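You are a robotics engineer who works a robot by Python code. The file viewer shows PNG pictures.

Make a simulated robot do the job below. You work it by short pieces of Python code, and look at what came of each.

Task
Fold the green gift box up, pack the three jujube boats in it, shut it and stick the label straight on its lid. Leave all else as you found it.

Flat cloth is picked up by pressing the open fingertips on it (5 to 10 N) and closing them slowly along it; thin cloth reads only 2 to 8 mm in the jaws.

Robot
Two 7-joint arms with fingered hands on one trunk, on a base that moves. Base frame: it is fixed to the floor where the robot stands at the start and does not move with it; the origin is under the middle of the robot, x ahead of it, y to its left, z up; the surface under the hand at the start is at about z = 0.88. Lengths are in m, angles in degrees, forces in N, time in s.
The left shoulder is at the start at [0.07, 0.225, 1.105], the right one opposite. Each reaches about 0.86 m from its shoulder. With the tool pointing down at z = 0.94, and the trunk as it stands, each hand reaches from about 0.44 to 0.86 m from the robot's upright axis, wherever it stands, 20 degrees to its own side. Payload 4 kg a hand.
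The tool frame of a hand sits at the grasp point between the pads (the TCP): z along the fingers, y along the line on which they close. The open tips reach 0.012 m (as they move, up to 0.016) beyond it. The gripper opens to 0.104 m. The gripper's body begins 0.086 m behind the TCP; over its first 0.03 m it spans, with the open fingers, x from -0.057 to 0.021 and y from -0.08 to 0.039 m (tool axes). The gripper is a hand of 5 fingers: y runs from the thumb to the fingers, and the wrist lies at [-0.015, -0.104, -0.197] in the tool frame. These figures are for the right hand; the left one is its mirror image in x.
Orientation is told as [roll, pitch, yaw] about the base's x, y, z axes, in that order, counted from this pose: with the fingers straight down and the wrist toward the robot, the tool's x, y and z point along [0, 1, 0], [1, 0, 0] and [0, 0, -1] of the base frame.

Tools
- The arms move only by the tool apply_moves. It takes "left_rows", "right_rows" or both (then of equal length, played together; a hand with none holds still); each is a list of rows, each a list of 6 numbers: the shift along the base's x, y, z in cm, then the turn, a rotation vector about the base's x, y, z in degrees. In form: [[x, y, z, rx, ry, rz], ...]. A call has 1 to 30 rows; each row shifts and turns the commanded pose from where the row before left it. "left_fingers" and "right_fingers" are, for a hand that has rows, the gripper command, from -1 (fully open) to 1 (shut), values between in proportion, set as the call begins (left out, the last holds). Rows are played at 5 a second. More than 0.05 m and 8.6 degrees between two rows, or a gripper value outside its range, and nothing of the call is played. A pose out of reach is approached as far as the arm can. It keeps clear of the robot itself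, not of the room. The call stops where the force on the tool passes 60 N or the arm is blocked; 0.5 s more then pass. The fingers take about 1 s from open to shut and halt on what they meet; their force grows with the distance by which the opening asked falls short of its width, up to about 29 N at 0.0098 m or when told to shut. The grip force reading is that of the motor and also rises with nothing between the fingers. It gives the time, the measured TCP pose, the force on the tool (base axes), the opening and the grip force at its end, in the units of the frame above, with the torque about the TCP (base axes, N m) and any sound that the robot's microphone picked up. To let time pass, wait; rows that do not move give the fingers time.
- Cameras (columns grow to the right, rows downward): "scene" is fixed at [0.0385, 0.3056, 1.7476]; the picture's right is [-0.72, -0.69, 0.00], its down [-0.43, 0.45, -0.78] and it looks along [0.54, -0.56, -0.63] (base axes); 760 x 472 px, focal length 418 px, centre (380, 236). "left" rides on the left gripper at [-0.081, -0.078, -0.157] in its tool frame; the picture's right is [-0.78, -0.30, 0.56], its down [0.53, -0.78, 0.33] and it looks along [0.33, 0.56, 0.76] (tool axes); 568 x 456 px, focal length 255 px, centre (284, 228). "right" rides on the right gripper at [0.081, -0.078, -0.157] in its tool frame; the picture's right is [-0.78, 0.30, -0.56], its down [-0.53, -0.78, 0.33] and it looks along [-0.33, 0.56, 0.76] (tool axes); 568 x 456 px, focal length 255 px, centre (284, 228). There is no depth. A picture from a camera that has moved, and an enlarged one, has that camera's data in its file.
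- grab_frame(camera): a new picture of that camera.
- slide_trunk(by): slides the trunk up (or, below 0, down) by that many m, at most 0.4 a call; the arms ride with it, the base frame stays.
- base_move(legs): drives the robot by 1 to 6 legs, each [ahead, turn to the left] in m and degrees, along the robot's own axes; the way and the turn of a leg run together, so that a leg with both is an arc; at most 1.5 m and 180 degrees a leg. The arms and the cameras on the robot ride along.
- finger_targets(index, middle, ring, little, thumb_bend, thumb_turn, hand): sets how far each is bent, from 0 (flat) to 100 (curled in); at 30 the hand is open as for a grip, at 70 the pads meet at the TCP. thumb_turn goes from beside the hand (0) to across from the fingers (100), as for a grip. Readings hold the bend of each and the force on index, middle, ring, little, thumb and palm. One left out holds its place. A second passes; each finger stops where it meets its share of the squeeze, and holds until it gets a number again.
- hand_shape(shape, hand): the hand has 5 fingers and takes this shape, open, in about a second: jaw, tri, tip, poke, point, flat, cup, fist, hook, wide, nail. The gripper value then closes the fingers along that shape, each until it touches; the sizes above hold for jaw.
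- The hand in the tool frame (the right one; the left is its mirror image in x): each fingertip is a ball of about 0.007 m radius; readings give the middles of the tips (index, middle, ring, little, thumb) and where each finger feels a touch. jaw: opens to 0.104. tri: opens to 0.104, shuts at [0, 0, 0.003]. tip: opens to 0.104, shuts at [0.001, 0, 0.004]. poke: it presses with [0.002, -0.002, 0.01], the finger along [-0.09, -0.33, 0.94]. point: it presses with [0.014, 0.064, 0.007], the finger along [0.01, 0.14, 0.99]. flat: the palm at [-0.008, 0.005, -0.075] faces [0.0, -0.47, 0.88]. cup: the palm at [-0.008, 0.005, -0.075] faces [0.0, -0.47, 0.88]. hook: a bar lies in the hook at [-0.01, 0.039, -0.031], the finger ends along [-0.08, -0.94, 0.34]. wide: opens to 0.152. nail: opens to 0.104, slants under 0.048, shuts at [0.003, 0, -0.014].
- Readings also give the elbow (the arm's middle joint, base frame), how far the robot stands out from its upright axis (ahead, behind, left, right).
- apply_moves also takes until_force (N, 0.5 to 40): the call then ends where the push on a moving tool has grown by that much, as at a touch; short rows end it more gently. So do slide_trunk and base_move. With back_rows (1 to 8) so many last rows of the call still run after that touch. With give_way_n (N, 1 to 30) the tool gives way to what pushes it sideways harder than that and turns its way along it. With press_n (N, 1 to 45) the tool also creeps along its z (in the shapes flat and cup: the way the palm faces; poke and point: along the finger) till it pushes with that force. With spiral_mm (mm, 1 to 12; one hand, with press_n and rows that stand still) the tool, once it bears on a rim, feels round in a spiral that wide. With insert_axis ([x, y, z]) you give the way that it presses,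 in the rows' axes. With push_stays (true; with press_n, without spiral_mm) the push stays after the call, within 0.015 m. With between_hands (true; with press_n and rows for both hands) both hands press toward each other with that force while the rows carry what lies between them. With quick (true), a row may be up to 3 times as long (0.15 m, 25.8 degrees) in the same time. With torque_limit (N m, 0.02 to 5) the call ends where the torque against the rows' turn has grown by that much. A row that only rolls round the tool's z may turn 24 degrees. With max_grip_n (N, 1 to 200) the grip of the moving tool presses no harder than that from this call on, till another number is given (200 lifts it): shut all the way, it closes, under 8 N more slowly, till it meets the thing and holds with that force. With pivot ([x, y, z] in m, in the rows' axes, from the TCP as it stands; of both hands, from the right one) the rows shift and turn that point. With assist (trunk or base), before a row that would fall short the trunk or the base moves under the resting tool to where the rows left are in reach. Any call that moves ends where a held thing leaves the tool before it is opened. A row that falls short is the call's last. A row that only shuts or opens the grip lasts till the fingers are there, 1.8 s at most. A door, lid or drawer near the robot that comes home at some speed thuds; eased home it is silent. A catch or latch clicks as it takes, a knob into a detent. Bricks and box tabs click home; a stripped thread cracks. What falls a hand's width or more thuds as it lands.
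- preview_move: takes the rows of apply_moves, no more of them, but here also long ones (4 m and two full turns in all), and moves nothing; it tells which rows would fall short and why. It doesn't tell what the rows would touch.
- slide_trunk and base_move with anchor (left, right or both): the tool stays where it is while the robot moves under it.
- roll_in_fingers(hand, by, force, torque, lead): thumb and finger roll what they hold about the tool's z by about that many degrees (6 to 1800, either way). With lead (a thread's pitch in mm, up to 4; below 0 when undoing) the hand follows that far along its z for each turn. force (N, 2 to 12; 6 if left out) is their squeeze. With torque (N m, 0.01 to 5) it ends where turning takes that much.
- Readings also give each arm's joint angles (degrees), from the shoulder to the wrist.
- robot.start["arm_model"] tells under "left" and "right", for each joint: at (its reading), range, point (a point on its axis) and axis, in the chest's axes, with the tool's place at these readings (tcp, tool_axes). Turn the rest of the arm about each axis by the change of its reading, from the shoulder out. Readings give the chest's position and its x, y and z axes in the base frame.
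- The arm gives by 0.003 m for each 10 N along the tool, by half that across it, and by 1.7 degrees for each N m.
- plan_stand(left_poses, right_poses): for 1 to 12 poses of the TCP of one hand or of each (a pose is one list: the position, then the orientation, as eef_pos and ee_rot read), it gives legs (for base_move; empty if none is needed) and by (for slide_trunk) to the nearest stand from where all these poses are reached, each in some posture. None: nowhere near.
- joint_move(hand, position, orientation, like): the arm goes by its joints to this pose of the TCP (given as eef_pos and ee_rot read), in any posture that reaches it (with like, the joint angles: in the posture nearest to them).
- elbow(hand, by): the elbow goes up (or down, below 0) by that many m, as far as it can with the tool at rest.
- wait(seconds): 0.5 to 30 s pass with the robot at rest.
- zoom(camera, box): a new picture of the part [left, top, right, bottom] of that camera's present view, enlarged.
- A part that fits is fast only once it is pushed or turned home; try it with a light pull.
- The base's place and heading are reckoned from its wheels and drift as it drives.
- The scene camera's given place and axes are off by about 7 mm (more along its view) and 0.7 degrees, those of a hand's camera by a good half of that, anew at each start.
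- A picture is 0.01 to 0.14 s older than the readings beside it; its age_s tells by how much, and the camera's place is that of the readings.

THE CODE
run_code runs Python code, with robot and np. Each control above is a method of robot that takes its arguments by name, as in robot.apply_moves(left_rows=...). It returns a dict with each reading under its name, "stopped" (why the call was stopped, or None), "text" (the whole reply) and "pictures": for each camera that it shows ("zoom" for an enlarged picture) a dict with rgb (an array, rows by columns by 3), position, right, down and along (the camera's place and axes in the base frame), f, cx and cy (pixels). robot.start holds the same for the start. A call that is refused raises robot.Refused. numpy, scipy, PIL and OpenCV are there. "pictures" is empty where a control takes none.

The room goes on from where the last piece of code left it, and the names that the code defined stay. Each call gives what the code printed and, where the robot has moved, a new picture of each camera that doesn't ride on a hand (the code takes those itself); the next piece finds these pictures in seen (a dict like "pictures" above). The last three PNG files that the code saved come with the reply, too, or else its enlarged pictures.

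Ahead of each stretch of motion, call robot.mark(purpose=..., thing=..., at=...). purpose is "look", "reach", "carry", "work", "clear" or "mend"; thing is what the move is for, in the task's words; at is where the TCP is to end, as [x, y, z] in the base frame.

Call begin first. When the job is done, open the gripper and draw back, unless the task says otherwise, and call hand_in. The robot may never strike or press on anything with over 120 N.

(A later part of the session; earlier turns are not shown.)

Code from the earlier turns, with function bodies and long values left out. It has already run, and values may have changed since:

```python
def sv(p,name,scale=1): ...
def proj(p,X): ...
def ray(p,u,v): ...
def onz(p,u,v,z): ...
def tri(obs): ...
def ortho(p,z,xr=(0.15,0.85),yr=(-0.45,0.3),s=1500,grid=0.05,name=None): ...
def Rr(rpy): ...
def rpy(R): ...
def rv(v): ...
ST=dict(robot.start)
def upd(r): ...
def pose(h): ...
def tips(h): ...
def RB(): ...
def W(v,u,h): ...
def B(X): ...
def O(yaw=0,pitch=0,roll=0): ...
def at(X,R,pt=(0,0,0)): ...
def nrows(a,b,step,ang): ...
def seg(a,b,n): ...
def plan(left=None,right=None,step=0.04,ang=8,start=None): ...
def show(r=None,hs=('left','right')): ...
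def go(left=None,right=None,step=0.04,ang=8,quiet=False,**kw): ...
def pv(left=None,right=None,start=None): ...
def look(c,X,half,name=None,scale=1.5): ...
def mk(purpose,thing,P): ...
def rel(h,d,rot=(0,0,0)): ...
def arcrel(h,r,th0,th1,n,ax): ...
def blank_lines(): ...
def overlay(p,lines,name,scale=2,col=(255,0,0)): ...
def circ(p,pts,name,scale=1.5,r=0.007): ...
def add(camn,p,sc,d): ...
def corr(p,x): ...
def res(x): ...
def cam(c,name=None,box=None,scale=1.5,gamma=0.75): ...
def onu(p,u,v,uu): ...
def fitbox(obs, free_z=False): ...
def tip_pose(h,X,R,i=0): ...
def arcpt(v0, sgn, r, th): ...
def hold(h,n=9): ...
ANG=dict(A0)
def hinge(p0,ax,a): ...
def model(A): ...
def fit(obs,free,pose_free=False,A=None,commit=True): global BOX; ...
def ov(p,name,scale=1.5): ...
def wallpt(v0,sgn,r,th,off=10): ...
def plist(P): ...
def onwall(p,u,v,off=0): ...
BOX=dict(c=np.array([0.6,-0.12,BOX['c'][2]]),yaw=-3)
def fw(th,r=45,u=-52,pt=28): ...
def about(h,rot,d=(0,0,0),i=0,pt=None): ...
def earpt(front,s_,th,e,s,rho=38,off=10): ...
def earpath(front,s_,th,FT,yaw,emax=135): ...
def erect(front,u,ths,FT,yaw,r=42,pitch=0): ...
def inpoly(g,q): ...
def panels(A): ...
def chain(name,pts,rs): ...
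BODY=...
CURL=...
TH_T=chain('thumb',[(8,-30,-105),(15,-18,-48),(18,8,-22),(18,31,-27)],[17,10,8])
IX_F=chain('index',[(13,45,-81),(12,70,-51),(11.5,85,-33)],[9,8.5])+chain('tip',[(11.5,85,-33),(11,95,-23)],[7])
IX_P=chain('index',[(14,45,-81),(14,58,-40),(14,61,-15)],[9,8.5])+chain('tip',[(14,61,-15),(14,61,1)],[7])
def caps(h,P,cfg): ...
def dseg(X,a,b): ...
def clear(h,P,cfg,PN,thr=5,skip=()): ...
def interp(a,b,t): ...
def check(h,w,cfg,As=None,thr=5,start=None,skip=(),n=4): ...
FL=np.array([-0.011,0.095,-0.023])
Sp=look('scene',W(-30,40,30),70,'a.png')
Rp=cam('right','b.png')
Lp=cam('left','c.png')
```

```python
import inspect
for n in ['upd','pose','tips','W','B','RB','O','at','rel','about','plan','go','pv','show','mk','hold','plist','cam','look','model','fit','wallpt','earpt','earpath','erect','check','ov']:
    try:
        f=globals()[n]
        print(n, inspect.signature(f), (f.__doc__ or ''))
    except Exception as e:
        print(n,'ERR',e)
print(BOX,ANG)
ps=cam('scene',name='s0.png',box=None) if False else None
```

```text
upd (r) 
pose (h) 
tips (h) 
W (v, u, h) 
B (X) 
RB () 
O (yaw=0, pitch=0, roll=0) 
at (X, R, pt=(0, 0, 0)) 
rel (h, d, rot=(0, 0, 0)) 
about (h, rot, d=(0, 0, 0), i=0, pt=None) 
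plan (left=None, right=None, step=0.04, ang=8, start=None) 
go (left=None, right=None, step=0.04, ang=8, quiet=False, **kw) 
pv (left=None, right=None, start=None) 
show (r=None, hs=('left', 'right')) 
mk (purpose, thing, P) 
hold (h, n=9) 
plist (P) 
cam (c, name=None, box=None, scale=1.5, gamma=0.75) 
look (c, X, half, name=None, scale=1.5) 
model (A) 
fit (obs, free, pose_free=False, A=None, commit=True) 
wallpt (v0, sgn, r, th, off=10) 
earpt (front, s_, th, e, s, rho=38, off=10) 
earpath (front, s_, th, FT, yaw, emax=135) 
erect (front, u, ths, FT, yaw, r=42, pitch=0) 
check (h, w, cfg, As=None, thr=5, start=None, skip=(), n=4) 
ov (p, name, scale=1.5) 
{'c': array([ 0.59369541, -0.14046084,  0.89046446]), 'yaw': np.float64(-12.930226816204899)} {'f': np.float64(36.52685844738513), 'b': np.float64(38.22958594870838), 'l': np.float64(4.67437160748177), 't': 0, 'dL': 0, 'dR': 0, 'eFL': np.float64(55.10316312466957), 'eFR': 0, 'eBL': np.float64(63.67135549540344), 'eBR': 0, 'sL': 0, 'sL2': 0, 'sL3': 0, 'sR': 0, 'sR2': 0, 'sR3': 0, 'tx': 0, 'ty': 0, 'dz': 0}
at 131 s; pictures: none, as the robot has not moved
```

```python
ps=cam('scene','s0.png')
pl=cam('left','l0.png')
pr=cam('right','r0.png')
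show()
```

```text
left tcpB [-22.2 179.2  12.1] rot [0.7, 8.2, -102.8] F(box) [ 0.3  0.6 -0.1] gap 0.0511 ff [0.5, 0.0, 0.0, 0.1, 0.1, 0.0]
   index [-32.2  79.8  22. ] mid [-14.2 178.   71.3] thumb [-40.4 144.3  33.9] q [67.1, 43.2, -58.2, 104.2, 94.3, -85.4, -36.6]
right tcpB [  6.6 -93.9   4.2] rot [-0.1, -2.1, 83.6] F(box) [ 1.5 -4.7 19. ] gap 0.0002 ff [18.6, 0.1, 0.0, 0.0, 0.0, 0.0]
   index [-14.7 -32.6   7.4] mid [  16.2 -102.2   61.9] thumb [-14.9 -66.2  31.8] q [64.5, 46.1, -57.8, 99.2, 102.7, -78.2, -46.7]
at 131 s; pictures: s0.png, l0.png, r0.png
```

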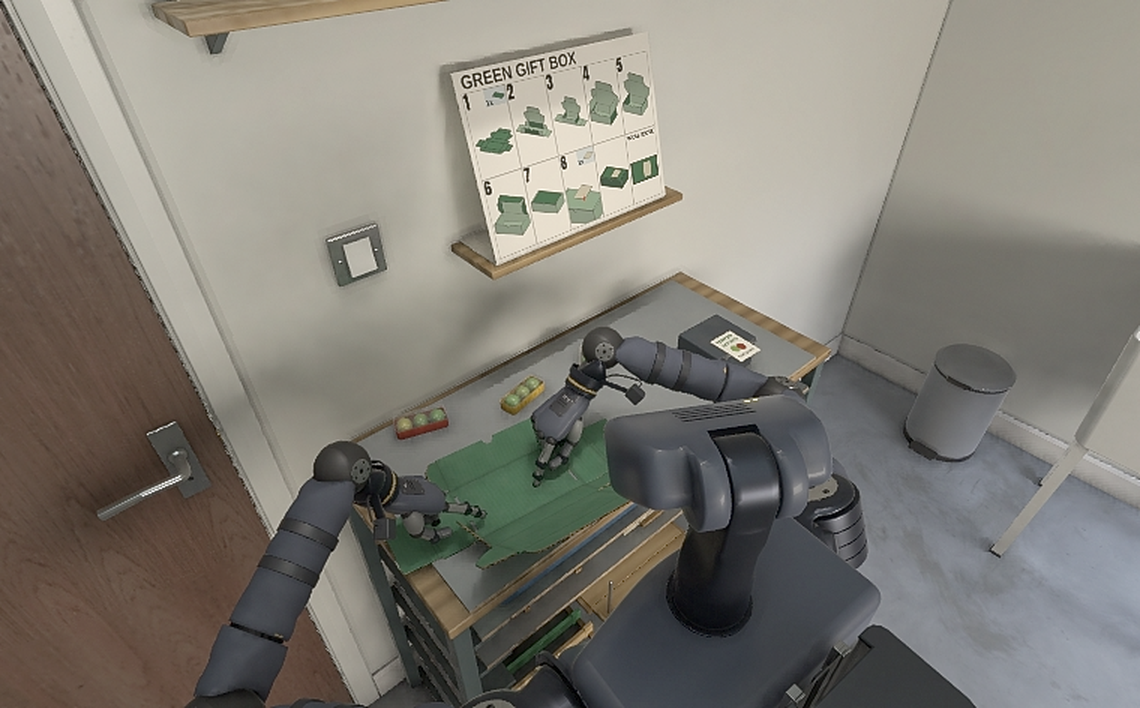

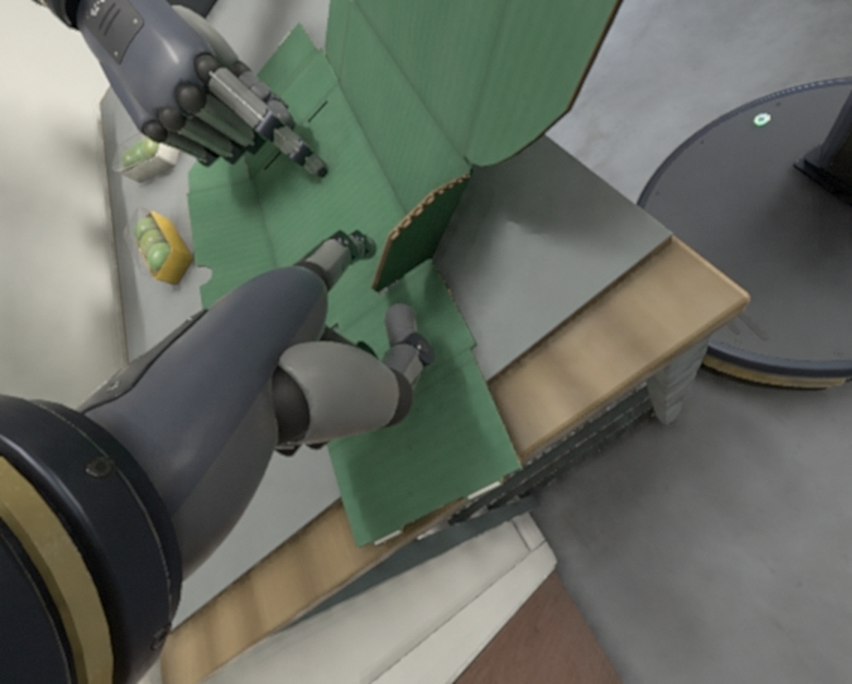

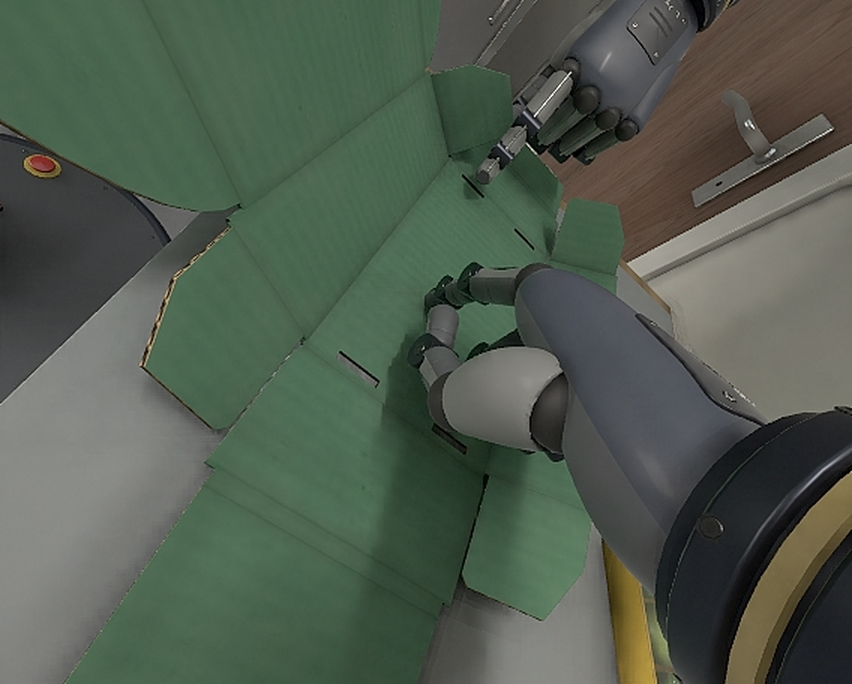

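```python
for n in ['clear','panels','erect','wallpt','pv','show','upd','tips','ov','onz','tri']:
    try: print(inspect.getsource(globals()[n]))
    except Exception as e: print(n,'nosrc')
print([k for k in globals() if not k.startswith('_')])
for j in robot.start['arm_model']['left']['joints'] if 'joints' in robot.start['arm_model']['left'] else []: print(j)
print(robot.start['arm_model']['left'].keys())
p1=look('left',W(-10,222,0),60,'l1.png')
p2=look('scene',W(-10,222,0),45,'s1.png')
```

```text
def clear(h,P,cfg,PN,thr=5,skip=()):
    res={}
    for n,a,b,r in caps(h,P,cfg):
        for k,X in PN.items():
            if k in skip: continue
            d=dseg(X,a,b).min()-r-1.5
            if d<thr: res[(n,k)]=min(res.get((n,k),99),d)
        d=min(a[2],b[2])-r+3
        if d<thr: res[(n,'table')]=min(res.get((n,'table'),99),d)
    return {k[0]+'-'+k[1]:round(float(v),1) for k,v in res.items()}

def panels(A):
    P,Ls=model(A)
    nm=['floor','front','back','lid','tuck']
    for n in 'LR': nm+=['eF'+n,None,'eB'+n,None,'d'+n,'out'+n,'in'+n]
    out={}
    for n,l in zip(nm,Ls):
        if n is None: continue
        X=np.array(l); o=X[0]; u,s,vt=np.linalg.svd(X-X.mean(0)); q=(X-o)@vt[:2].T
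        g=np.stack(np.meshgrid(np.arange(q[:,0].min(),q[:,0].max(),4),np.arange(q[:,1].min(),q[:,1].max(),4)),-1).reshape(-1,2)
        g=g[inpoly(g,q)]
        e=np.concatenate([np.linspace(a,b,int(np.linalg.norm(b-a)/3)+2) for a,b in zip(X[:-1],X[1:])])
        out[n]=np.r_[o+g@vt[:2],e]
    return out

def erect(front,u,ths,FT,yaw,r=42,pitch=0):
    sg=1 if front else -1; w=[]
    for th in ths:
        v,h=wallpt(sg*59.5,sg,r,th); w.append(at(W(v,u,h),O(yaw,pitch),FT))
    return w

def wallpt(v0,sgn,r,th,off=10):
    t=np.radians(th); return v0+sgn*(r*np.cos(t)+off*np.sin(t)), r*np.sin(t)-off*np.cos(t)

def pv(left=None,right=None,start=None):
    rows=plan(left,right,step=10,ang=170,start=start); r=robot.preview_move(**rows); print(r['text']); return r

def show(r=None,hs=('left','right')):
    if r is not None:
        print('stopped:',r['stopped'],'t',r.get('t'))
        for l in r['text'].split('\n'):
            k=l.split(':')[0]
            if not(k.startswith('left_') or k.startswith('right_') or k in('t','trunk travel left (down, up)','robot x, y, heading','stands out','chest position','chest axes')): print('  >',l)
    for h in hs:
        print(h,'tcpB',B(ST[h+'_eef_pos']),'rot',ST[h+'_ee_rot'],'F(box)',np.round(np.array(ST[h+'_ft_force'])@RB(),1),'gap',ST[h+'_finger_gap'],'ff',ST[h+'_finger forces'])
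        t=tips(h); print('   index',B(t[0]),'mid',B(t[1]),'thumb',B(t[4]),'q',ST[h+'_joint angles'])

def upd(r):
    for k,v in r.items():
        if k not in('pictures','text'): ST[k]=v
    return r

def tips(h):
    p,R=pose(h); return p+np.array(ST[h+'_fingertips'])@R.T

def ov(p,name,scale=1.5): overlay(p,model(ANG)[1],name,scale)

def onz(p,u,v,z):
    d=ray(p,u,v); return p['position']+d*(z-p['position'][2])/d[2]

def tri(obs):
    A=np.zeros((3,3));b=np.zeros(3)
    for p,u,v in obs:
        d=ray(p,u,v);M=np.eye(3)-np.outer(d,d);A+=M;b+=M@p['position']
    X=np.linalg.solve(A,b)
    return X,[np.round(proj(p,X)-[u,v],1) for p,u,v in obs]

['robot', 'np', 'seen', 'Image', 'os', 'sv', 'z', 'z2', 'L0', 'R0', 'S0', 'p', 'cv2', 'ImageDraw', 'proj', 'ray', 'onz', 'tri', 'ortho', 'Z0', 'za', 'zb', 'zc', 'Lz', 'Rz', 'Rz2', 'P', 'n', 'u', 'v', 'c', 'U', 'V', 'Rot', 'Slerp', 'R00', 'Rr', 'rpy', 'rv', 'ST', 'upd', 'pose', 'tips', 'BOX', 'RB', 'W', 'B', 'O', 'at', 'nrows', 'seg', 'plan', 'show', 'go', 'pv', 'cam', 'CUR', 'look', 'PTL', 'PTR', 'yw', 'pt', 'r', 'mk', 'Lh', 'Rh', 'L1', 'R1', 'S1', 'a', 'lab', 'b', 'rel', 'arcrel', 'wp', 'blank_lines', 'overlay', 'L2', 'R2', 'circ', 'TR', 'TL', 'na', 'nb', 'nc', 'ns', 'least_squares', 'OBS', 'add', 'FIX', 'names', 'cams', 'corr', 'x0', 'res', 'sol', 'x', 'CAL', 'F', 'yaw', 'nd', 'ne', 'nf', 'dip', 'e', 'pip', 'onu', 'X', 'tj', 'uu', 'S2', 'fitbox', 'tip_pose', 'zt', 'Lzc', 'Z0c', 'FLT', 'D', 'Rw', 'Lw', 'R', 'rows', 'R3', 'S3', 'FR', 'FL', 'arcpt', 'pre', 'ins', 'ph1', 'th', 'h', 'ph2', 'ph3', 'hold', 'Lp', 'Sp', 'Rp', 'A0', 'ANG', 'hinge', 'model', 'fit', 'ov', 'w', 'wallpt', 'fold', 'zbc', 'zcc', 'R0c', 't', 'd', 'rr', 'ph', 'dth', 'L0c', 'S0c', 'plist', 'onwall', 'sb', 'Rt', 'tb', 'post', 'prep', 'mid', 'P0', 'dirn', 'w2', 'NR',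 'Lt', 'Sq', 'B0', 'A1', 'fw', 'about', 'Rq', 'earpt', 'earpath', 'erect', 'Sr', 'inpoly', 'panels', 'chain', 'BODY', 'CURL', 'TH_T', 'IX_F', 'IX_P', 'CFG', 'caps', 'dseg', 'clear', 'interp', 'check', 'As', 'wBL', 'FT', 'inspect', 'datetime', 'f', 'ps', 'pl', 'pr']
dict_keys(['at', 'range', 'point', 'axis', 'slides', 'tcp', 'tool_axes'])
at 131 s; pictures: l1.png, s1.png
```

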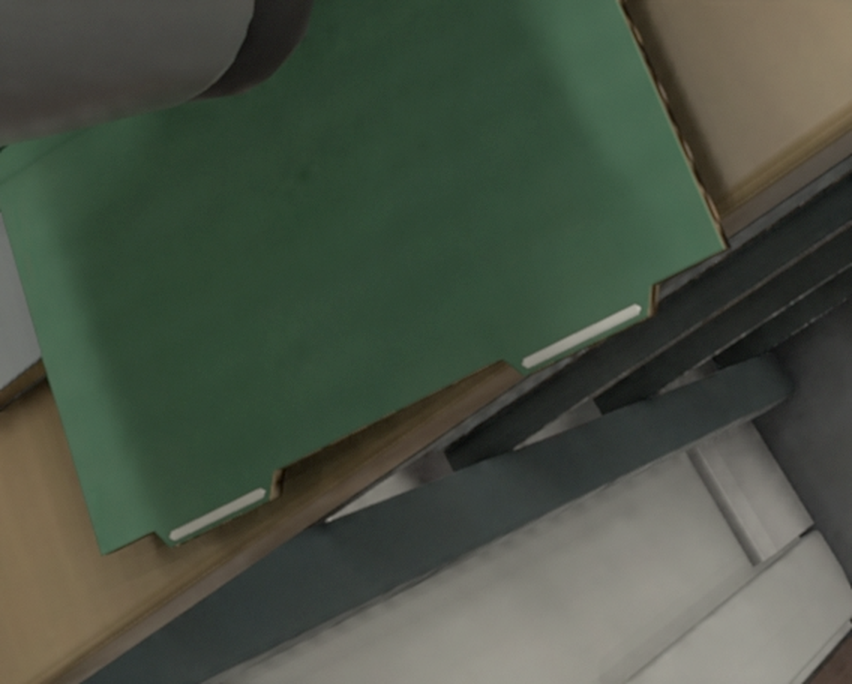

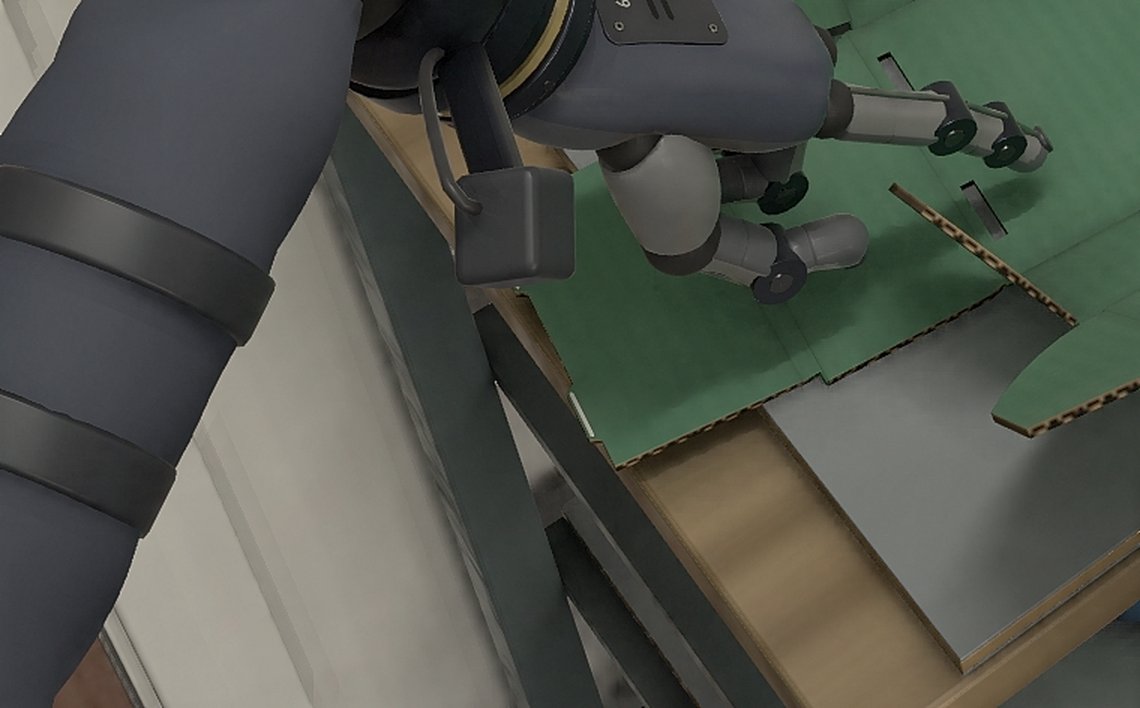

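```python
print('camL',B(p1['position']),'camS',B(p2['position']))
for n,(u,v) in dict(inBL=(727,245),inFL=(103,553),tabB0=(650,317),tabB1=(523,375),tabF0=(272,498),tabF1=(172,546)).items(): print(n,B(onz(p1,u/1.5,v/1.5,0.8905)))
for z_ in (0.8825,0.880):
  for n,(u,v) in dict(e0=(60,680),e1=(300,512),e2=(500,372),e3=(730,212),e4=(845,135)).items(): print(z_,n,B(onz(p1,u/1.5,v/1.5,z_)))
print('bottom of side', [B(onz(p1,u/1.5,v/1.5,0.86)) for u,v in [(90,684),(330,520),(735,233)]])
print('scene',B(onz(p2,618/1.5,466/1.5,0.8905)),[B(onz(p2,u/1.5,v/1.5,0.881)) for u,v in [(640,478),(795,700),(352,95)]])
print(robot.start['arm_model']['left']['range'])
print(BODY,CURL,TH_T,IX_F,IX_P,sep='\n')
print(ST.keys())
```

```text
camL [-107.8  243.2  177.8] camS [-641.7  310.   850.6]
inBL [-52.5 226.9   0. ]
inFL [ 51.9 226.8   0. ]
tabB0 [-39.7 230.3   0. ]
tabB1 [-20.9 230.    0. ]
tabF0 [ 21.1 230.1   0. ]
tabF1 [ 39.6 230.    0. ]
0.8825 e0 [ 73.4 239.3  -8. ]
0.8825 e1 [ 23.1 232.7  -8. ]
0.8825 e2 [-14.1 227.8  -8. ]
0.8825 e3 [-52.3 222.9  -8. ]
0.8825 e4 [-69.6 220.9  -8. ]
0.88 e0 [ 75.8 239.2 -10.5]
0.88 e1 [ 24.8 232.5 -10.5]
0.88 e2 [-12.8 227.6 -10.5]
0.88 e3 [-51.5 222.6 -10.5]
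0.88 e4 [-69.1 220.6 -10.5]
bottom of side [array([ 89.2, 241.2, -30.5]), array([ 34.1, 234.3, -30.5]), array([-44.8, 223.2, -30.5])]
scene [-51.7 224.3   0. ] [array([-52.4, 219.5,  -9.5]), array([-140.5,  210.2,   -9.5]), array([130.6, 243.9,  -9.5])]
[[-66.0, 170.0], [-23.0, 147.0], [-147.0, 147.0], [2.0, 144.0], [-164.0, 164.0], [-115.0, 115.0], [-172.0, 172.0]]
[('palm', array([ 10.,  38., -88.]), array([   5.,  -45., -130.]), 16), ('palm', array([-15.,  38., -90.]), array([ -15.,  -45., -130.]), 17), ('palm', array([-43.,  30., -94.]), array([ -35.,  -45., -130.]), 15), ('wrist', array([ -15.,  -62., -142.]), array([ -15., -104., -197.]), 45), ('cam', array([  81.,  -80., -160.]), array([  84.,  -84., -166.]), 24), ('camarm', array([  81.,  -84., -166.]), array([  10.,  -85., -175.]), 10)]
[('mid', array([ -7.,  46., -82.]), array([-10.,  23., -43.]), 9.5), ('mid', array([-10.,  23., -43.]), array([-10.,  -1., -44.]), 9), ('mid', array([-10.,  -1., -44.]), array([-11.,  -7., -58.]), 7), ('ring', array([-24.,  42., -86.]), array([-25.,  20., -48.]), 9.5), ('ring', array([-25.,  20., -48.]), array([-25.,  -4., -50.]), 9), ('ring', array([-25.,  -4., -50.]), array([-25., -10., -64.]), 7), ('little', array([-45.,  33., -92.]), array([-40.,  15., -60.]), 9.5), ('little', array([-40.,  15., -60.]), array([-38.,  -4., -56.]), 9), ('little', array([-38.,  -4., -56.]), array([-37., -10., -67.]), 7)]
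[('thumb', array([   8.,  -30., -105.]), array([ 15., -18., -48.]), 17), ('thumb', array([ 15., -18., -48.]), array([ 18.,   8., -22.]), 10), ('thumb', array([ 18.,   8., -22.]), array([ 18.,  31., -27.]), 8)]
[('index', array([ 13.,  45., -81.]), array([ 12.,  70., -51.]), 9), ('index', array([ 12.,  70., -51.]), array([ 11.5,  85. , -33. ]), 8.5), ('tip', array([ 11.5,  85. , -33. ]), array([ 11.,  95., -23.]), 7)]
[('index', array([ 14.,  45., -81.]), array([ 14.,  58., -40.]), 9), ('index', array([ 14.,  58., -40.]), array([ 14.,  61., -15.]), 8.5), ('tip', array([ 14.,  61., -15.]), array([14., 61.,  1.]), 7)]
dict_keys(['stopped', 'text', 't', 'left_eef_pos', 'left_ee_rot', 'left_ft_force', 'left_torque', 'left_finger_gap', 'left_gripper_force', 'left_shape', 'left_bend', 'left_finger forces', 'left_fingertips', 'left_joint angles', 'left_elbow', 'right_eef_pos', 'right_ee_rot', 'right_ft_force', 'right_torque', 'right_finger_gap', 'right_gripper_force', 'right_shape', 'right_bend', 'right_finger forces', 'right_fingertips', 'right_joint angles', 'right_elbow', 'trunk travel left (down, up)', 'robot x, y, heading', 'stands out', 'chest position', 'chest axes', 'pictures', 'arm_model', "left joints allow a turn about the tool's z of", "right joints allow a turn about the tool's z of", 'stopped in row 6 (left hand)', 'left_mean force', 'left_still pressing with', 'left_touch', 'right_mean force', 'right_touch', 'stopped in row 6 (right hand)', 'stopped in row 5 (right hand)', 'stopped in row 7 (right hand)', 'right_still pressing with', 'stopped in row 4 (right hand)', 'stopped in row 3 (right hand)', 'stopped in row 5 (left hand)'])
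at 131 s; pictures: none, as the robot has not moved
```

```python
def touchpose(h,front,th,u,r,R,FT,cfg,A=None):
    A=dict(ANG if A is None else A); A['f' if front else 'b']=th; PN=panels(A); k='front' if front else 'back'; sg=1 if front else -1
    for off in np.arange(30,5,-0.5):
        v,hh=wallpt(sg*59.5,sg,r,th,off); P=at(W(v,u,hh-1.5),R,FT)
        d=min(dseg(PN[k],a,b).min()-rr-1.5 for n,a,b,rr in caps(h,P,cfg))
        if d<=0: break
    return P,off,clear(h,P,cfg,PN,5)
for th,u,r,yw,pt in [(38,92,42,-85,-3),(50,88,42,-80,-5),(65,85,42,-72,-8),(80,85,42,-65,-8),(95,85,42,-62,-8)]:
    P,off,c=touchpose('left',False,th,u,r,O(yw,pt),FL,'flat'); print(th,off,B(P[0]+P[1]@FL),c)
A=dict(ANG,b=80)
for th,u,r,yw,pt in [(37,92,44,-95,-3),(50,88,44,-98,-5),(65,85,44,-100,-8),(80,85,44,-102,-8),(95,85,44,-105,-8)]:
    P,off,c=touchpose('left',True,th,u,r,O(yw,pt),FL,'flat',A); print(th,off,B(P[0]+P[1]@FL),c)
```

```text
38 16.5 [-102.8   92.    11.4] {'thumb-table': -1.2, 'index-dL': -1.7, 'index-back': -0.1, 'index-eBL': -0.1, 'tip-back': 2.8, 'tip-eBL': 3.1}
50 15.0 [-98.  88.  21.] {'palm-dL': 2.1, 'index-dL': -6.6, 'index-back': -0.1, 'index-eBL': -0.3, 'tip-back': 3.5, 'tip-eBL': 3.9}
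65 9.5 [-85.9  85.   32.6] {'palm-dL': -3.7, 'mid-dL': 4.4, 'index-dL': -1.0, 'index-back': -0.3, 'index-lid': 3.1, 'index-eBL': -0.3, 'tip-back': 1.6, 'tip-eBL': 3.1}
80 7.5 [-74.2  85.   38.6] {'palm-dL': 1.7, 'mid-dL': 3.3, 'index-back': 1.4, 'index-lid': 4.9, 'index-eBL': 2.7, 'index-dL': 4.8, 'tip-back': -0.3, 'tip-eBL': 4.5}
95 8.0 [-63.8  85.   41. ] {'index-back': 4.4, 'tip-back': -0.2}
37 17.0 [104.9  92.   11.4] {'thumb-table': -1.1, 'index-eFL': -0.4, 'index-front': -0.3, 'tip-front': 2.6, 'tip-eFL': 2.7}
50 16.5 [100.4  88.   21.6] {'index-front': -0.0, 'index-eFL': -0.1, 'tip-front': 4.0, 'tip-eFL': 4.3}
65 13.0 [89.9 85.  32.9] {'index-front': -0.0, 'index-eFL': -0.0, 'tip-front': 3.0, 'tip-eFL': 3.9}
80 9.0 [76.  85.  40.3] {'index-front': -0.3, 'index-eFL': -0.3, 'tip-front': 0.9, 'tip-eFL': 2.3}
95 8.0 [63.6 85.  43. ] {'index-front': 1.2, 'index-eFL': 2.1, 'tip-front': -0.5, 'tip-eFL': 3.7}
at 131 s; pictures: none, as the robot has not moved
```

```python
def touchpose(h,front,th,u,r,R,FT,cfg,A=None,ks=None):
    A=dict(ANG if A is None else A); A['f' if front else 'b']=th; PN=panels(A); ks=ks or ['front' if front else 'back']; sg=1 if front else -1
    X=np.concatenate([PN[k] for k in ks])
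    for off in np.arange(30,-5,-0.5):
        v,hh=wallpt(sg*59.5,sg,r,th,off); P=at(W(v,u,hh-1.5),R,FT)
        d=min(dseg(X,a,b).min()-rr-1.5 for n,a,b,rr in caps(h,P,cfg))
        if d<=0: break
    return P,off,clear(h,P,cfg,PN,5)
def T(v,u,h,R,FT=FL): return at(W(v,u,h),R,FT)
wF=[T(-12,112,44,O(-92,5)),T(10,150,45,O(-95,2)),T(80,145,25,O(-95,0)),T(108,118,13,O(-95,-1)),T(108,94,12,O(-95,-2))]
AsF=[{}]*5
for th,u,r,yw,pt in [(48,88,44,-97,-4),(62,85,44,-99,-7),(76,85,44,-101,-8),(90,85,44,-103,-8)]:
    P,off,c=touchpose('left',True,th,u,r,O(yw,pt),FL,'flat'); wF.append(P); AsF.append({'f':th}); print(th,off,B(P[0]+P[1]@FL))
check('left',wF,'flat',AsF)
A=dict(ANG,f=80)
for th,u,r,yw,pt in [(38,80,92,-62,-22),(50,80,92,-60,-22),(64,80,92,-60,-22),(78,80,92,-60,-22),(90,80,92,-60,-22)]:
    P,off,c=touchpose('left',False,th,u,r,O(yw,pt),FL,'flat',A,['lid']); print(th,off,B(P[0]+P[1]@FL),c)
r=pv(left=wF)
```

```text
48 17.5 [101.9  88.   19.5]
62 14.0 [92.5 85.  30.8]
76 10.0 [79.8 85.  38.8]
90 8.0 [67.5 85.  42.5]
0 {}
1 {}
2 {}
3 {'thumb-table': 3.5}
4 {'thumb-table': 1.0, 'index-eFL': 1.3, 'index-front': 1.4, 'tip-front': 3.9, 'tip-eFL': 3.9}
5 {'thumb-table': 2.1, 'index-front': -0.1, 'index-eFL': -0.2, 'tip-front': 3.8, 'tip-eFL': 3.9}
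6 {'index-front': -0.4, 'index-eFL': -0.5, 'tip-front': 3.4, 'tip-eFL': 4.3}
7 {'index-front': -0.4, 'index-eFL': -0.4, 'tip-front': 1.5, 'tip-eFL': 2.6}
8 {'index-front': -0.0, 'index-eFL': -0.1, 'tip-front': -0.2, 'tip-eFL': 2.7}
38 5.5 [-135.4   80.    50.8] {'palm-dL': -8.7, 'mid-dL': -2.7, 'index-dL': -4.0, 'index-lid': -0.4, 'tip-lid': 1.0, 'tip-dL': 1.7}
50 4.5 [-122.1   80.    66.1] {'palm-dL': -0.0, 'mid-dL': -4.4, 'index-dL': 0.9, 'index-lid': 0.7, 'tip-lid': -0.1, 'tip-dL': 2.6}
64 4.5 [-103.9   80.    79.2] {'palm-dL': 2.5, 'mid-dL': 2.2, 'index-lid': 2.4, 'index-dL': 2.6, 'tip-lid': -0.4, 'tip-dL': 3.9}
78 5.0 [-83.5  80.   87.5] {'index-lid': 4.2, 'index-dL': 4.5, 'tip-lid': -0.3}
90 5.5 [-65.   80.   90.5] {'tip-lid': -0.1}
every row is in reach
left fingertips at the last pose, as now bent (base frame): [[0.678, -0.072, 0.934], [0.743, 0.015, 0.953], [0.759, 0.011, 0.957], [0.77, 0.006, 0.961], [0.701, -0.011, 0.928]]
at 131 s; pictures: scene
```

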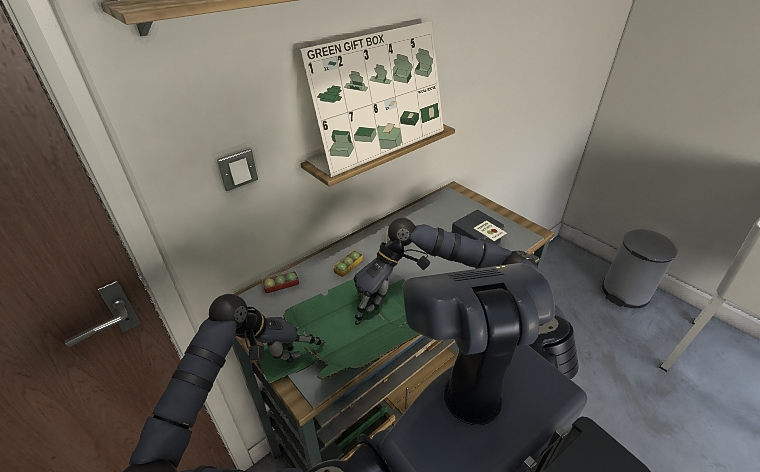

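```python
A=dict(ANG,f=80)
for u,r,yw,pt in [(92,95,-65,-28),(92,95,-55,-32),(100,100,-65,-26),(100,100,-75,-24),(88,100,-45,-35)]:
  print(u,r,yw,pt)
  for th in (38,55,72,90):
    P,off,c=touchpose('left',False,th,u,r,O(yw,pt),FL,'flat',A,['lid','dL']); print('  ',th,off,B(P[0]+P[1]@FL),c)
```

```text
92 95 -65 -28
   38 5.0 [-137.4   92.    53. ] {'thumb-table': 4.3, 'index-dL': -0.2, 'tip-lid': 0.7, 'tip-dL': 0.8}
   55 4.5 [-117.7   92.    73.7] {'index-dL': 1.7, 'tip-lid': -0.0, 'tip-dL': 0.1}
   72 4.5 [-93.1  92.   87.5] {'index-dL': 3.0, 'tip-lid': -0.4, 'tip-dL': -0.3}
   90 5.0 [-64.5  92.   93.5] {'index-dL': 4.5, 'tip-lid': -0.4, 'tip-dL': -0.3}
92 95 -55 -32
   38 4.0 [-136.8   92.    53.8] {'thumb-table': -0.1, 'index-dL': 1.6, 'tip-lid': -0.2, 'tip-dL': -0.1}
   55 4.5 [-117.7   92.    73.7] {'index-dL': 4.1, 'tip-lid': -0.0, 'tip-dL': 0.1}
   72 4.5 [-93.1  92.   87.5] {'tip-lid': -0.4, 'tip-dL': -0.3}
   90 5.0 [-64.5  92.   93.5] {'tip-lid': -0.4, 'tip-dL': -0.3}
100 100 -65 -26
   38 6.0 [-142.   100.    55.3] {'index-dL': -0.1, 'tip-lid': 4.2, 'tip-dL': 2.1}
   55 4.0 [-120.1  100.    78.1] {'index-dL': 1.3, 'tip-lid': 2.3, 'tip-dL': -0.3}
   72 4.5 [-94.7 100.   92.2] {'index-dL': 3.3, 'tip-lid': 2.4, 'tip-dL': -0.2}
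   90 5.0 [-64.5 100.   98.5] {'index-dL': 5.0, 'tip-lid': 2.4, 'tip-dL': -0.1}
100 100 -75 -24
   38 12.0 [-145.7  100.    50.6] {'index-dL': -0.2}
   55 5.5 [-121.4  100.    77.3] {'index-dL': -0.1, 'tip-lid': 3.5, 'tip-dL': 1.2}
   72 4.5 [-94.7 100.   92.2] {'index-dL': 1.0, 'tip-lid': 2.4, 'tip-dL': -0.2}
   90 5.0 [-64.5 100.   98.5] {'index-dL': 2.8, 'tip-lid': 2.4, 'tip-dL': -0.1}
88 100 -45 -35
   38 3.5 [-140.5   88.    57.3] {'thumb-table': -1.0, 'index-lid': 4.0, 'index-dL': 3.2, 'tip-lid': -0.2, 'tip-dL': 1.4}
   55 4.0 [-120.1   88.    78.1] {'tip-lid': -0.0, 'tip-dL': 1.6}
   72 4.0 [-94.2  88.   92.4] {'tip-lid': -0.4, 'tip-dL': 1.2}
   90 4.5 [-64.   88.   98.5] {'tip-lid': -0.3, 'tip-dL': 1.2}
at 131 s; pictures: none, as the robot has not moved
```

```python
wF[3]=T(108,118,14,O(-95,0)); wF[4]=T(108,94,12.5,O(-95,-1))
mk('mend','green gift box: front wall that sagged',wF[-1])
r=go(left=wF[:5],step=0.03,ang=6,quiet=True)
r=go(left=wF[5:],step=0.012,ang=6)
show(hs=['right'])
Rq=cam('right','r0.png'); Sq=look('scene',W(0,80,40),80,'s1.png')
```

```text
stopped: None t 135.2
  > left joints allow a turn about the tool's z of: [40.0, -250.0]
left tcpB [ 99.6 172.4   9.1] rot [-0.3, -8.2, -115.4] F(box) [ 2.5  0.1 -2. ] gap 0.0515 ff [2.5, 0.0, 0.1, 0.0, 0.0, 0.0]
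   index [69.2 84.3 48.3] mid [111.7 185.6  66.1] thumb [ 76.2 149.7  40.1] q [71.1, 25.0, -53.5, 57.7, 104.5, -93.6, -74.9]
right tcpB [  6.8 -92.6   3.3] rot [0.0, -2.2, 83.7] F(box) [ 0.2 -3.4 19.4] gap 0.0002 ff [19.2, 0.0, 0.0, 0.0, 0.0, 0.0]
   index [-14.6 -31.3   6.7] mid [  16.5 -100.9   61. ] thumb [-14.7 -64.9  31. ] q [64.4, 46.0, -57.8, 99.2, 102.8, -78.1, -46.8]
at 135 s; pictures: scene, r0.png, s1.png
```

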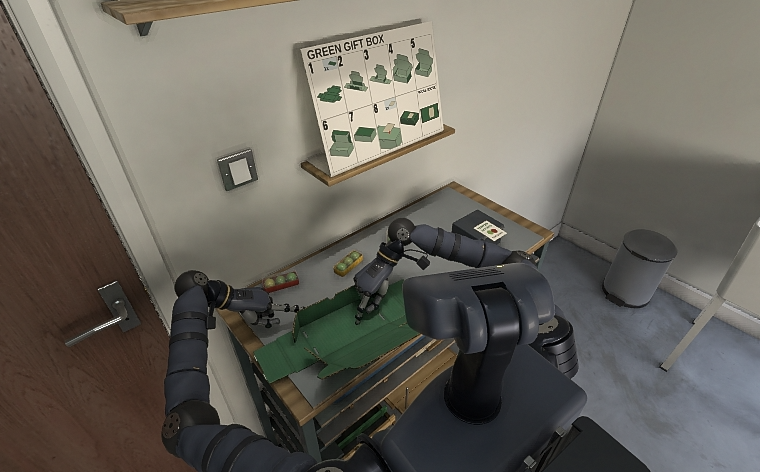

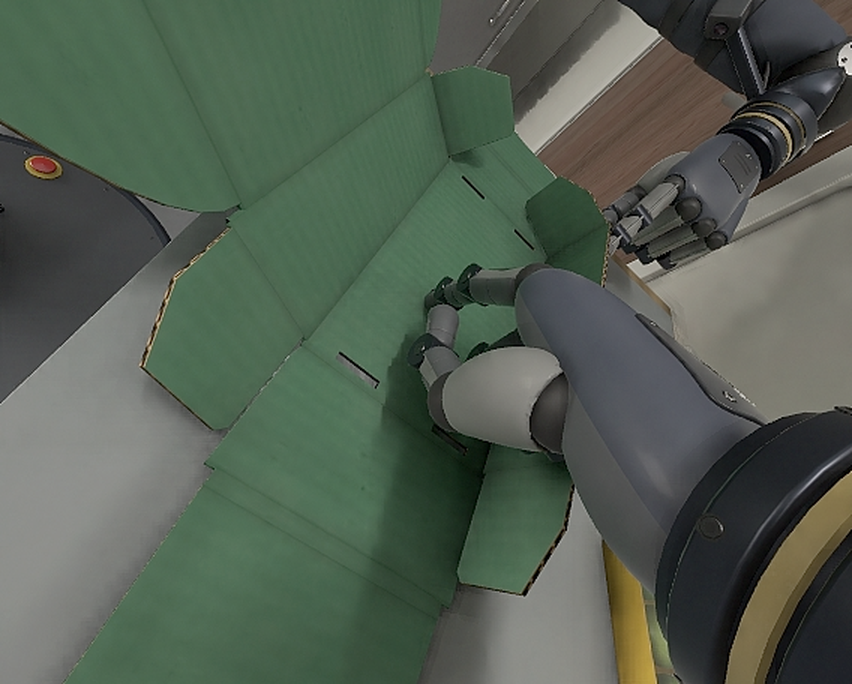

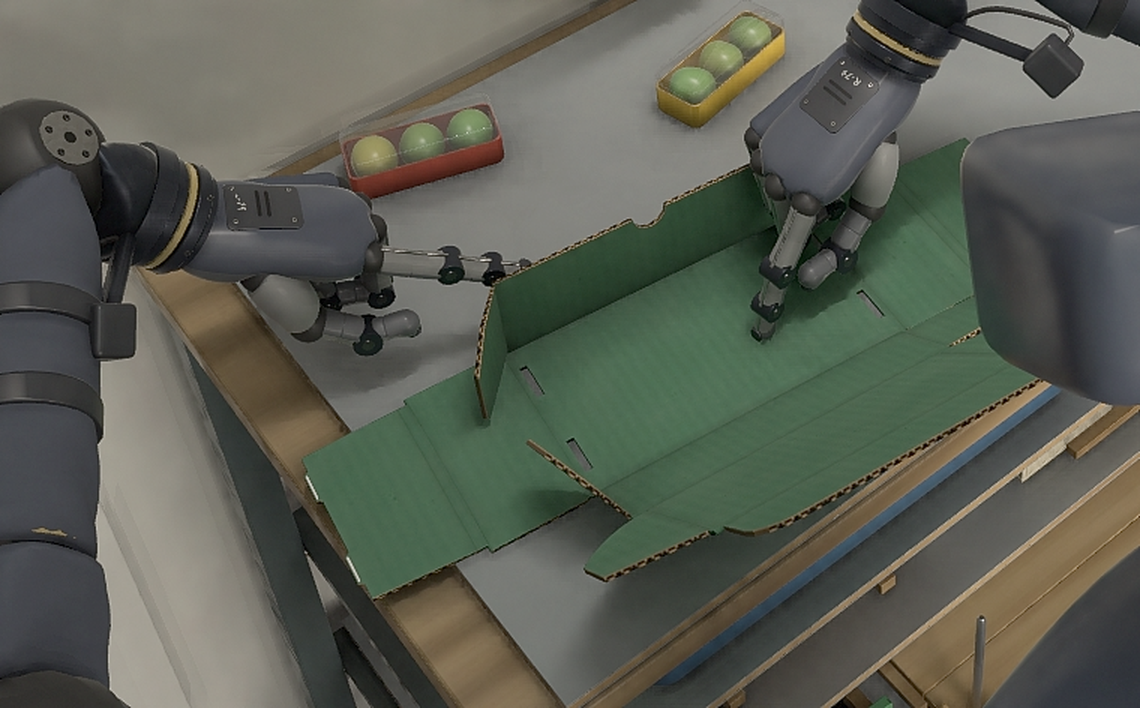

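```python
ANG['f']=80
w1=[T(78,128,40,O(-100,-4)),T(50,148,24,O(-92,0))]
w2=[T(*earpt(True,1,80,e,15,40,9),O(-88,0)) for e in (52,72,93)]
w3=[T(12,135,32,O(-85,-3)),T(-40,165,45,O(-78,-15)),T(-125,165,46,O(-66,-24)),T(-146,125,46,O(-60,-26))]
As=[{}]*2+[{'eFL':max(55,e)} for e in (52,72,93)]+[{'eFL':76}]*4
A=dict(ANG,f=80); w4=[]
for th,pt in ((37,-28),(50,-30),(63,-30),(77,-30),(90,-30)):
    P,off,c=touchpose('left',False,th,88,97,O(-58,pt),FL,'flat',dict(A,b=th),['lid','dL']); w4.append(P); As.append({'b':max(th,38)}); print(th,off,B(P[0]+P[1]@FL))
check('left',w1+w2+w3+w4,'flat',As)
r=pv(left=w1+w2+w3+w4)
```

```text
37 4.0 [-139.4   88.    53.7]
50 4.0 [-124.9   88.    70.2]
63 4.5 [-107.5   88.    82.9]
77 4.5 [-85.7  88.   92. ]
90 5.0 [-64.5  88.   95.5]
0 {'index-front': -1.6, 'index-eFL': -1.7, 'tip-front': -4.3, 'tip-eFL': -4.0}
1 {}
2 {'tip-eFL': 2.7}
3 {'tip-eFL': 0.7}
4 {'tip-eFL': 0.4}
5 {'tip-eFL': 4.5}
6 {}
7 {'thumb-table': 2.7}
8 {'thumb-table': -0.0}
9 {'thumb-table': 1.2, 'index-dL': 2.2, 'tip-lid': 1.6, 'tip-dL': 2.4, 'index-lid': 3.6}
10 {'index-dL': 2.2, 'index-lid': 3.6, 'tip-lid': -0.3, 'tip-dL': 1.1}
11 {'index-lid': 4.2, 'index-dL': 2.8, 'tip-lid': -0.2, 'tip-dL': 1.2}
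12 {'index-dL': 4.4, 'tip-lid': -0.4, 'tip-dL': 1.2}
13 {'tip-lid': -0.3, 'tip-dL': 1.2}
left hand would fall short: row 10, 11, 12 (row 10: joint 4 at its end (1 is at the shoulder); short by 0.04 m and 3.0 degrees; another posture of the arm reaches the last pose; with assist the robot looks for a place from which the rows are in reach)
left fingertips at the last pose, as now bent (base frame): [[0.547, -0.043, 0.993], [0.534, 0.065, 0.965], [0.548, 0.075, 0.968], [0.558, 0.081, 0.971], [0.524, 0.011, 0.957]]
at 135 s; pictures: scene
```

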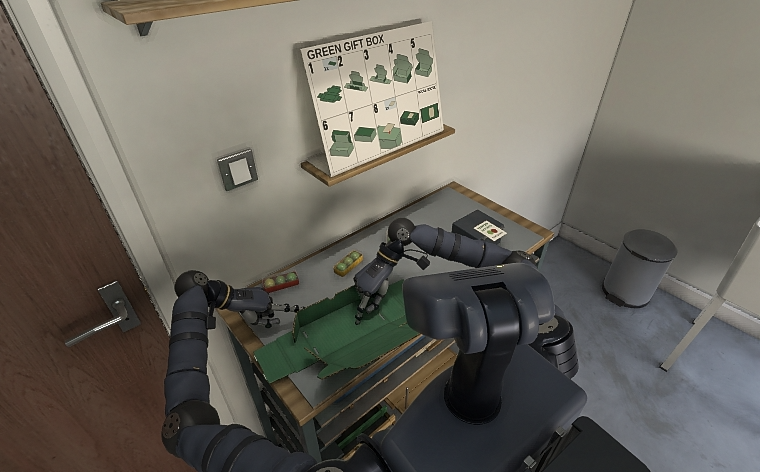

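```python
w1=[T(81,100,42,O(-102,-7)),T(78,132,38,O(-99,-4)),T(50,148,24,O(-92,0))]
w3=[T(12,135,32,O(-85,-3)),T(-40,165,50,O(-80,-15)),T(-135,165,58,O(-77,-27)),T(-162,130,58,O(-76,-31))]
As=[{}]*3+[{'eFL':max(55,e)} for e in (52,72,93)]+[{'eFL':76}]*4
A=dict(ANG,f=80); w4=[]
for th,pt,yw in ((37,-32,-76),(50,-32,-75),(63,-30,-72),(77,-28,-68),(90,-25,-66)):
    P,off,c=touchpose('left',False,th,92,112,O(yw,pt),FL,'flat',dict(A,b=th),['lid','dL']); w4.append(P); As.append({'b':max(th,38)}); print(th,off,B(P[0]+P[1]@FL))
check('left',w1+w2+w3+w4,'flat',As)
r=pv(left=w1+w2+w3+w4)
```

```text
37 7.0 [-153.2   92.    60.3]
50 3.0 [-133.8   92.    82.4]
63 3.0 [-113.    92.    96.9]
77 3.5 [-88.1  92.  106.8]
90 4.0 [-63.5  92.  110.5]
0 {'index-front': -4.6, 'index-eFL': -4.7, 'tip-front': -3.5, 'tip-eFL': -3.2}
1 {}
2 {}
3 {'tip-eFL': 2.7}
4 {'tip-eFL': 0.7}
5 {'tip-eFL': 0.4}
6 {'tip-eFL': 4.5}
7 {}
8 {}
9 {}
10 {'index-dL': 1.9}
11 {'index-dL': -0.2, 'tip-lid': -0.1, 'tip-dL': 0.0}
12 {'index-dL': 0.0, 'tip-lid': -0.4, 'tip-dL': -0.2}
13 {'index-dL': 1.4, 'tip-lid': -0.4, 'tip-dL': -0.3}
14 {'index-dL': 3.4, 'tip-lid': -0.3, 'tip-dL': -0.1}
every row is in reach
left fingertips at the last pose, as now bent (base frame): [[0.549, -0.04, 1.008], [0.55, 0.072, 0.989], [0.565, 0.079, 0.992], [0.577, 0.083, 0.996], [0.533, 0.02, 0.977]]
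at 135 s; pictures: scene
```

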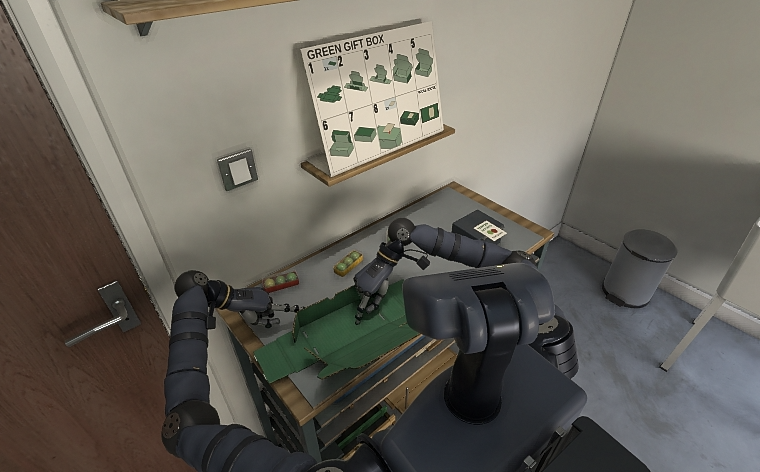

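```python
w1[0]=T(85,96,42,O(-102,-7))
mk('work','green gift box: front-left ear',w2[-1])
r=go(left=w1,step=0.03,ang=6,quiet=True)
r=go(left=w2,step=0.012,ang=6)
Rq0=cam('right','r0.png')
mk('mend','green gift box: back wall that sagged',w4[-1])
r=go(left=w3+w4[:1],step=0.03,ang=6,quiet=True)
r=go(left=w4[1:],step=0.014,ang=6)
show(hs=['right'])
Rq=cam('right','r1.png'); Sq=look('scene',W(0,80,40),80,'s1.png')
```

```text
stopped: None t 138.8
  > left joints allow a turn about the tool's z of: [130.0, -200.0]
left tcpB [ 29.6 205.4  -0.7] rot [0.2, 0.2, -100.9] F(box) [-0.3  1.   0.1] gap 0.0503 ff [0.0, 0.1, 0.0, 0.0, 0.1, 0.0]
   index [ 21.  109.3  24.8] mid [ 37.8 212.7  58. ] thumb [ 12.6 173.3  25.9] q [64.2, 42.7, -54.4, 90.7, 98.9, -82.7, -49.3]
stopped: None t 144.7
  > left joints allow a turn about the tool's z of: [190.0, -40.0]
left tcpB [-85.1 165.7  48.9] rot [0.2, -25.2, -78.8] F(box) [-1.7  0.3 -0.9] gap 0.057 ff [0.5, 0.1, 0.1, 0.0, 0.0, 0.1]
   index [-63.   90.6 121.7] mid [-90.3 197.9  98.9] thumb [-94.7 142.7  86.4] q [45.7, 70.9, -46.8, 130.7, 101.1, -39.5, -23.5]
right tcpB [  6.7 -92.3   3.5] rot [-0.1, -2.1, 83.6] F(box) [ 1.4 -1.4 18.5] gap 0.0 ff [18.3, 0.1, 0.0, 0.1, 0.0, 0.0]
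   index [-14.2 -30.9   5.8] mid [  16.3 -100.6   61.2] thumb [-14.8 -64.5  31.1] q [64.6, 46.0, -57.7, 99.3, 102.8, -78.2, -46.5]
at 145 s; pictures: scene, r0.png, r1.png, s1.png
```

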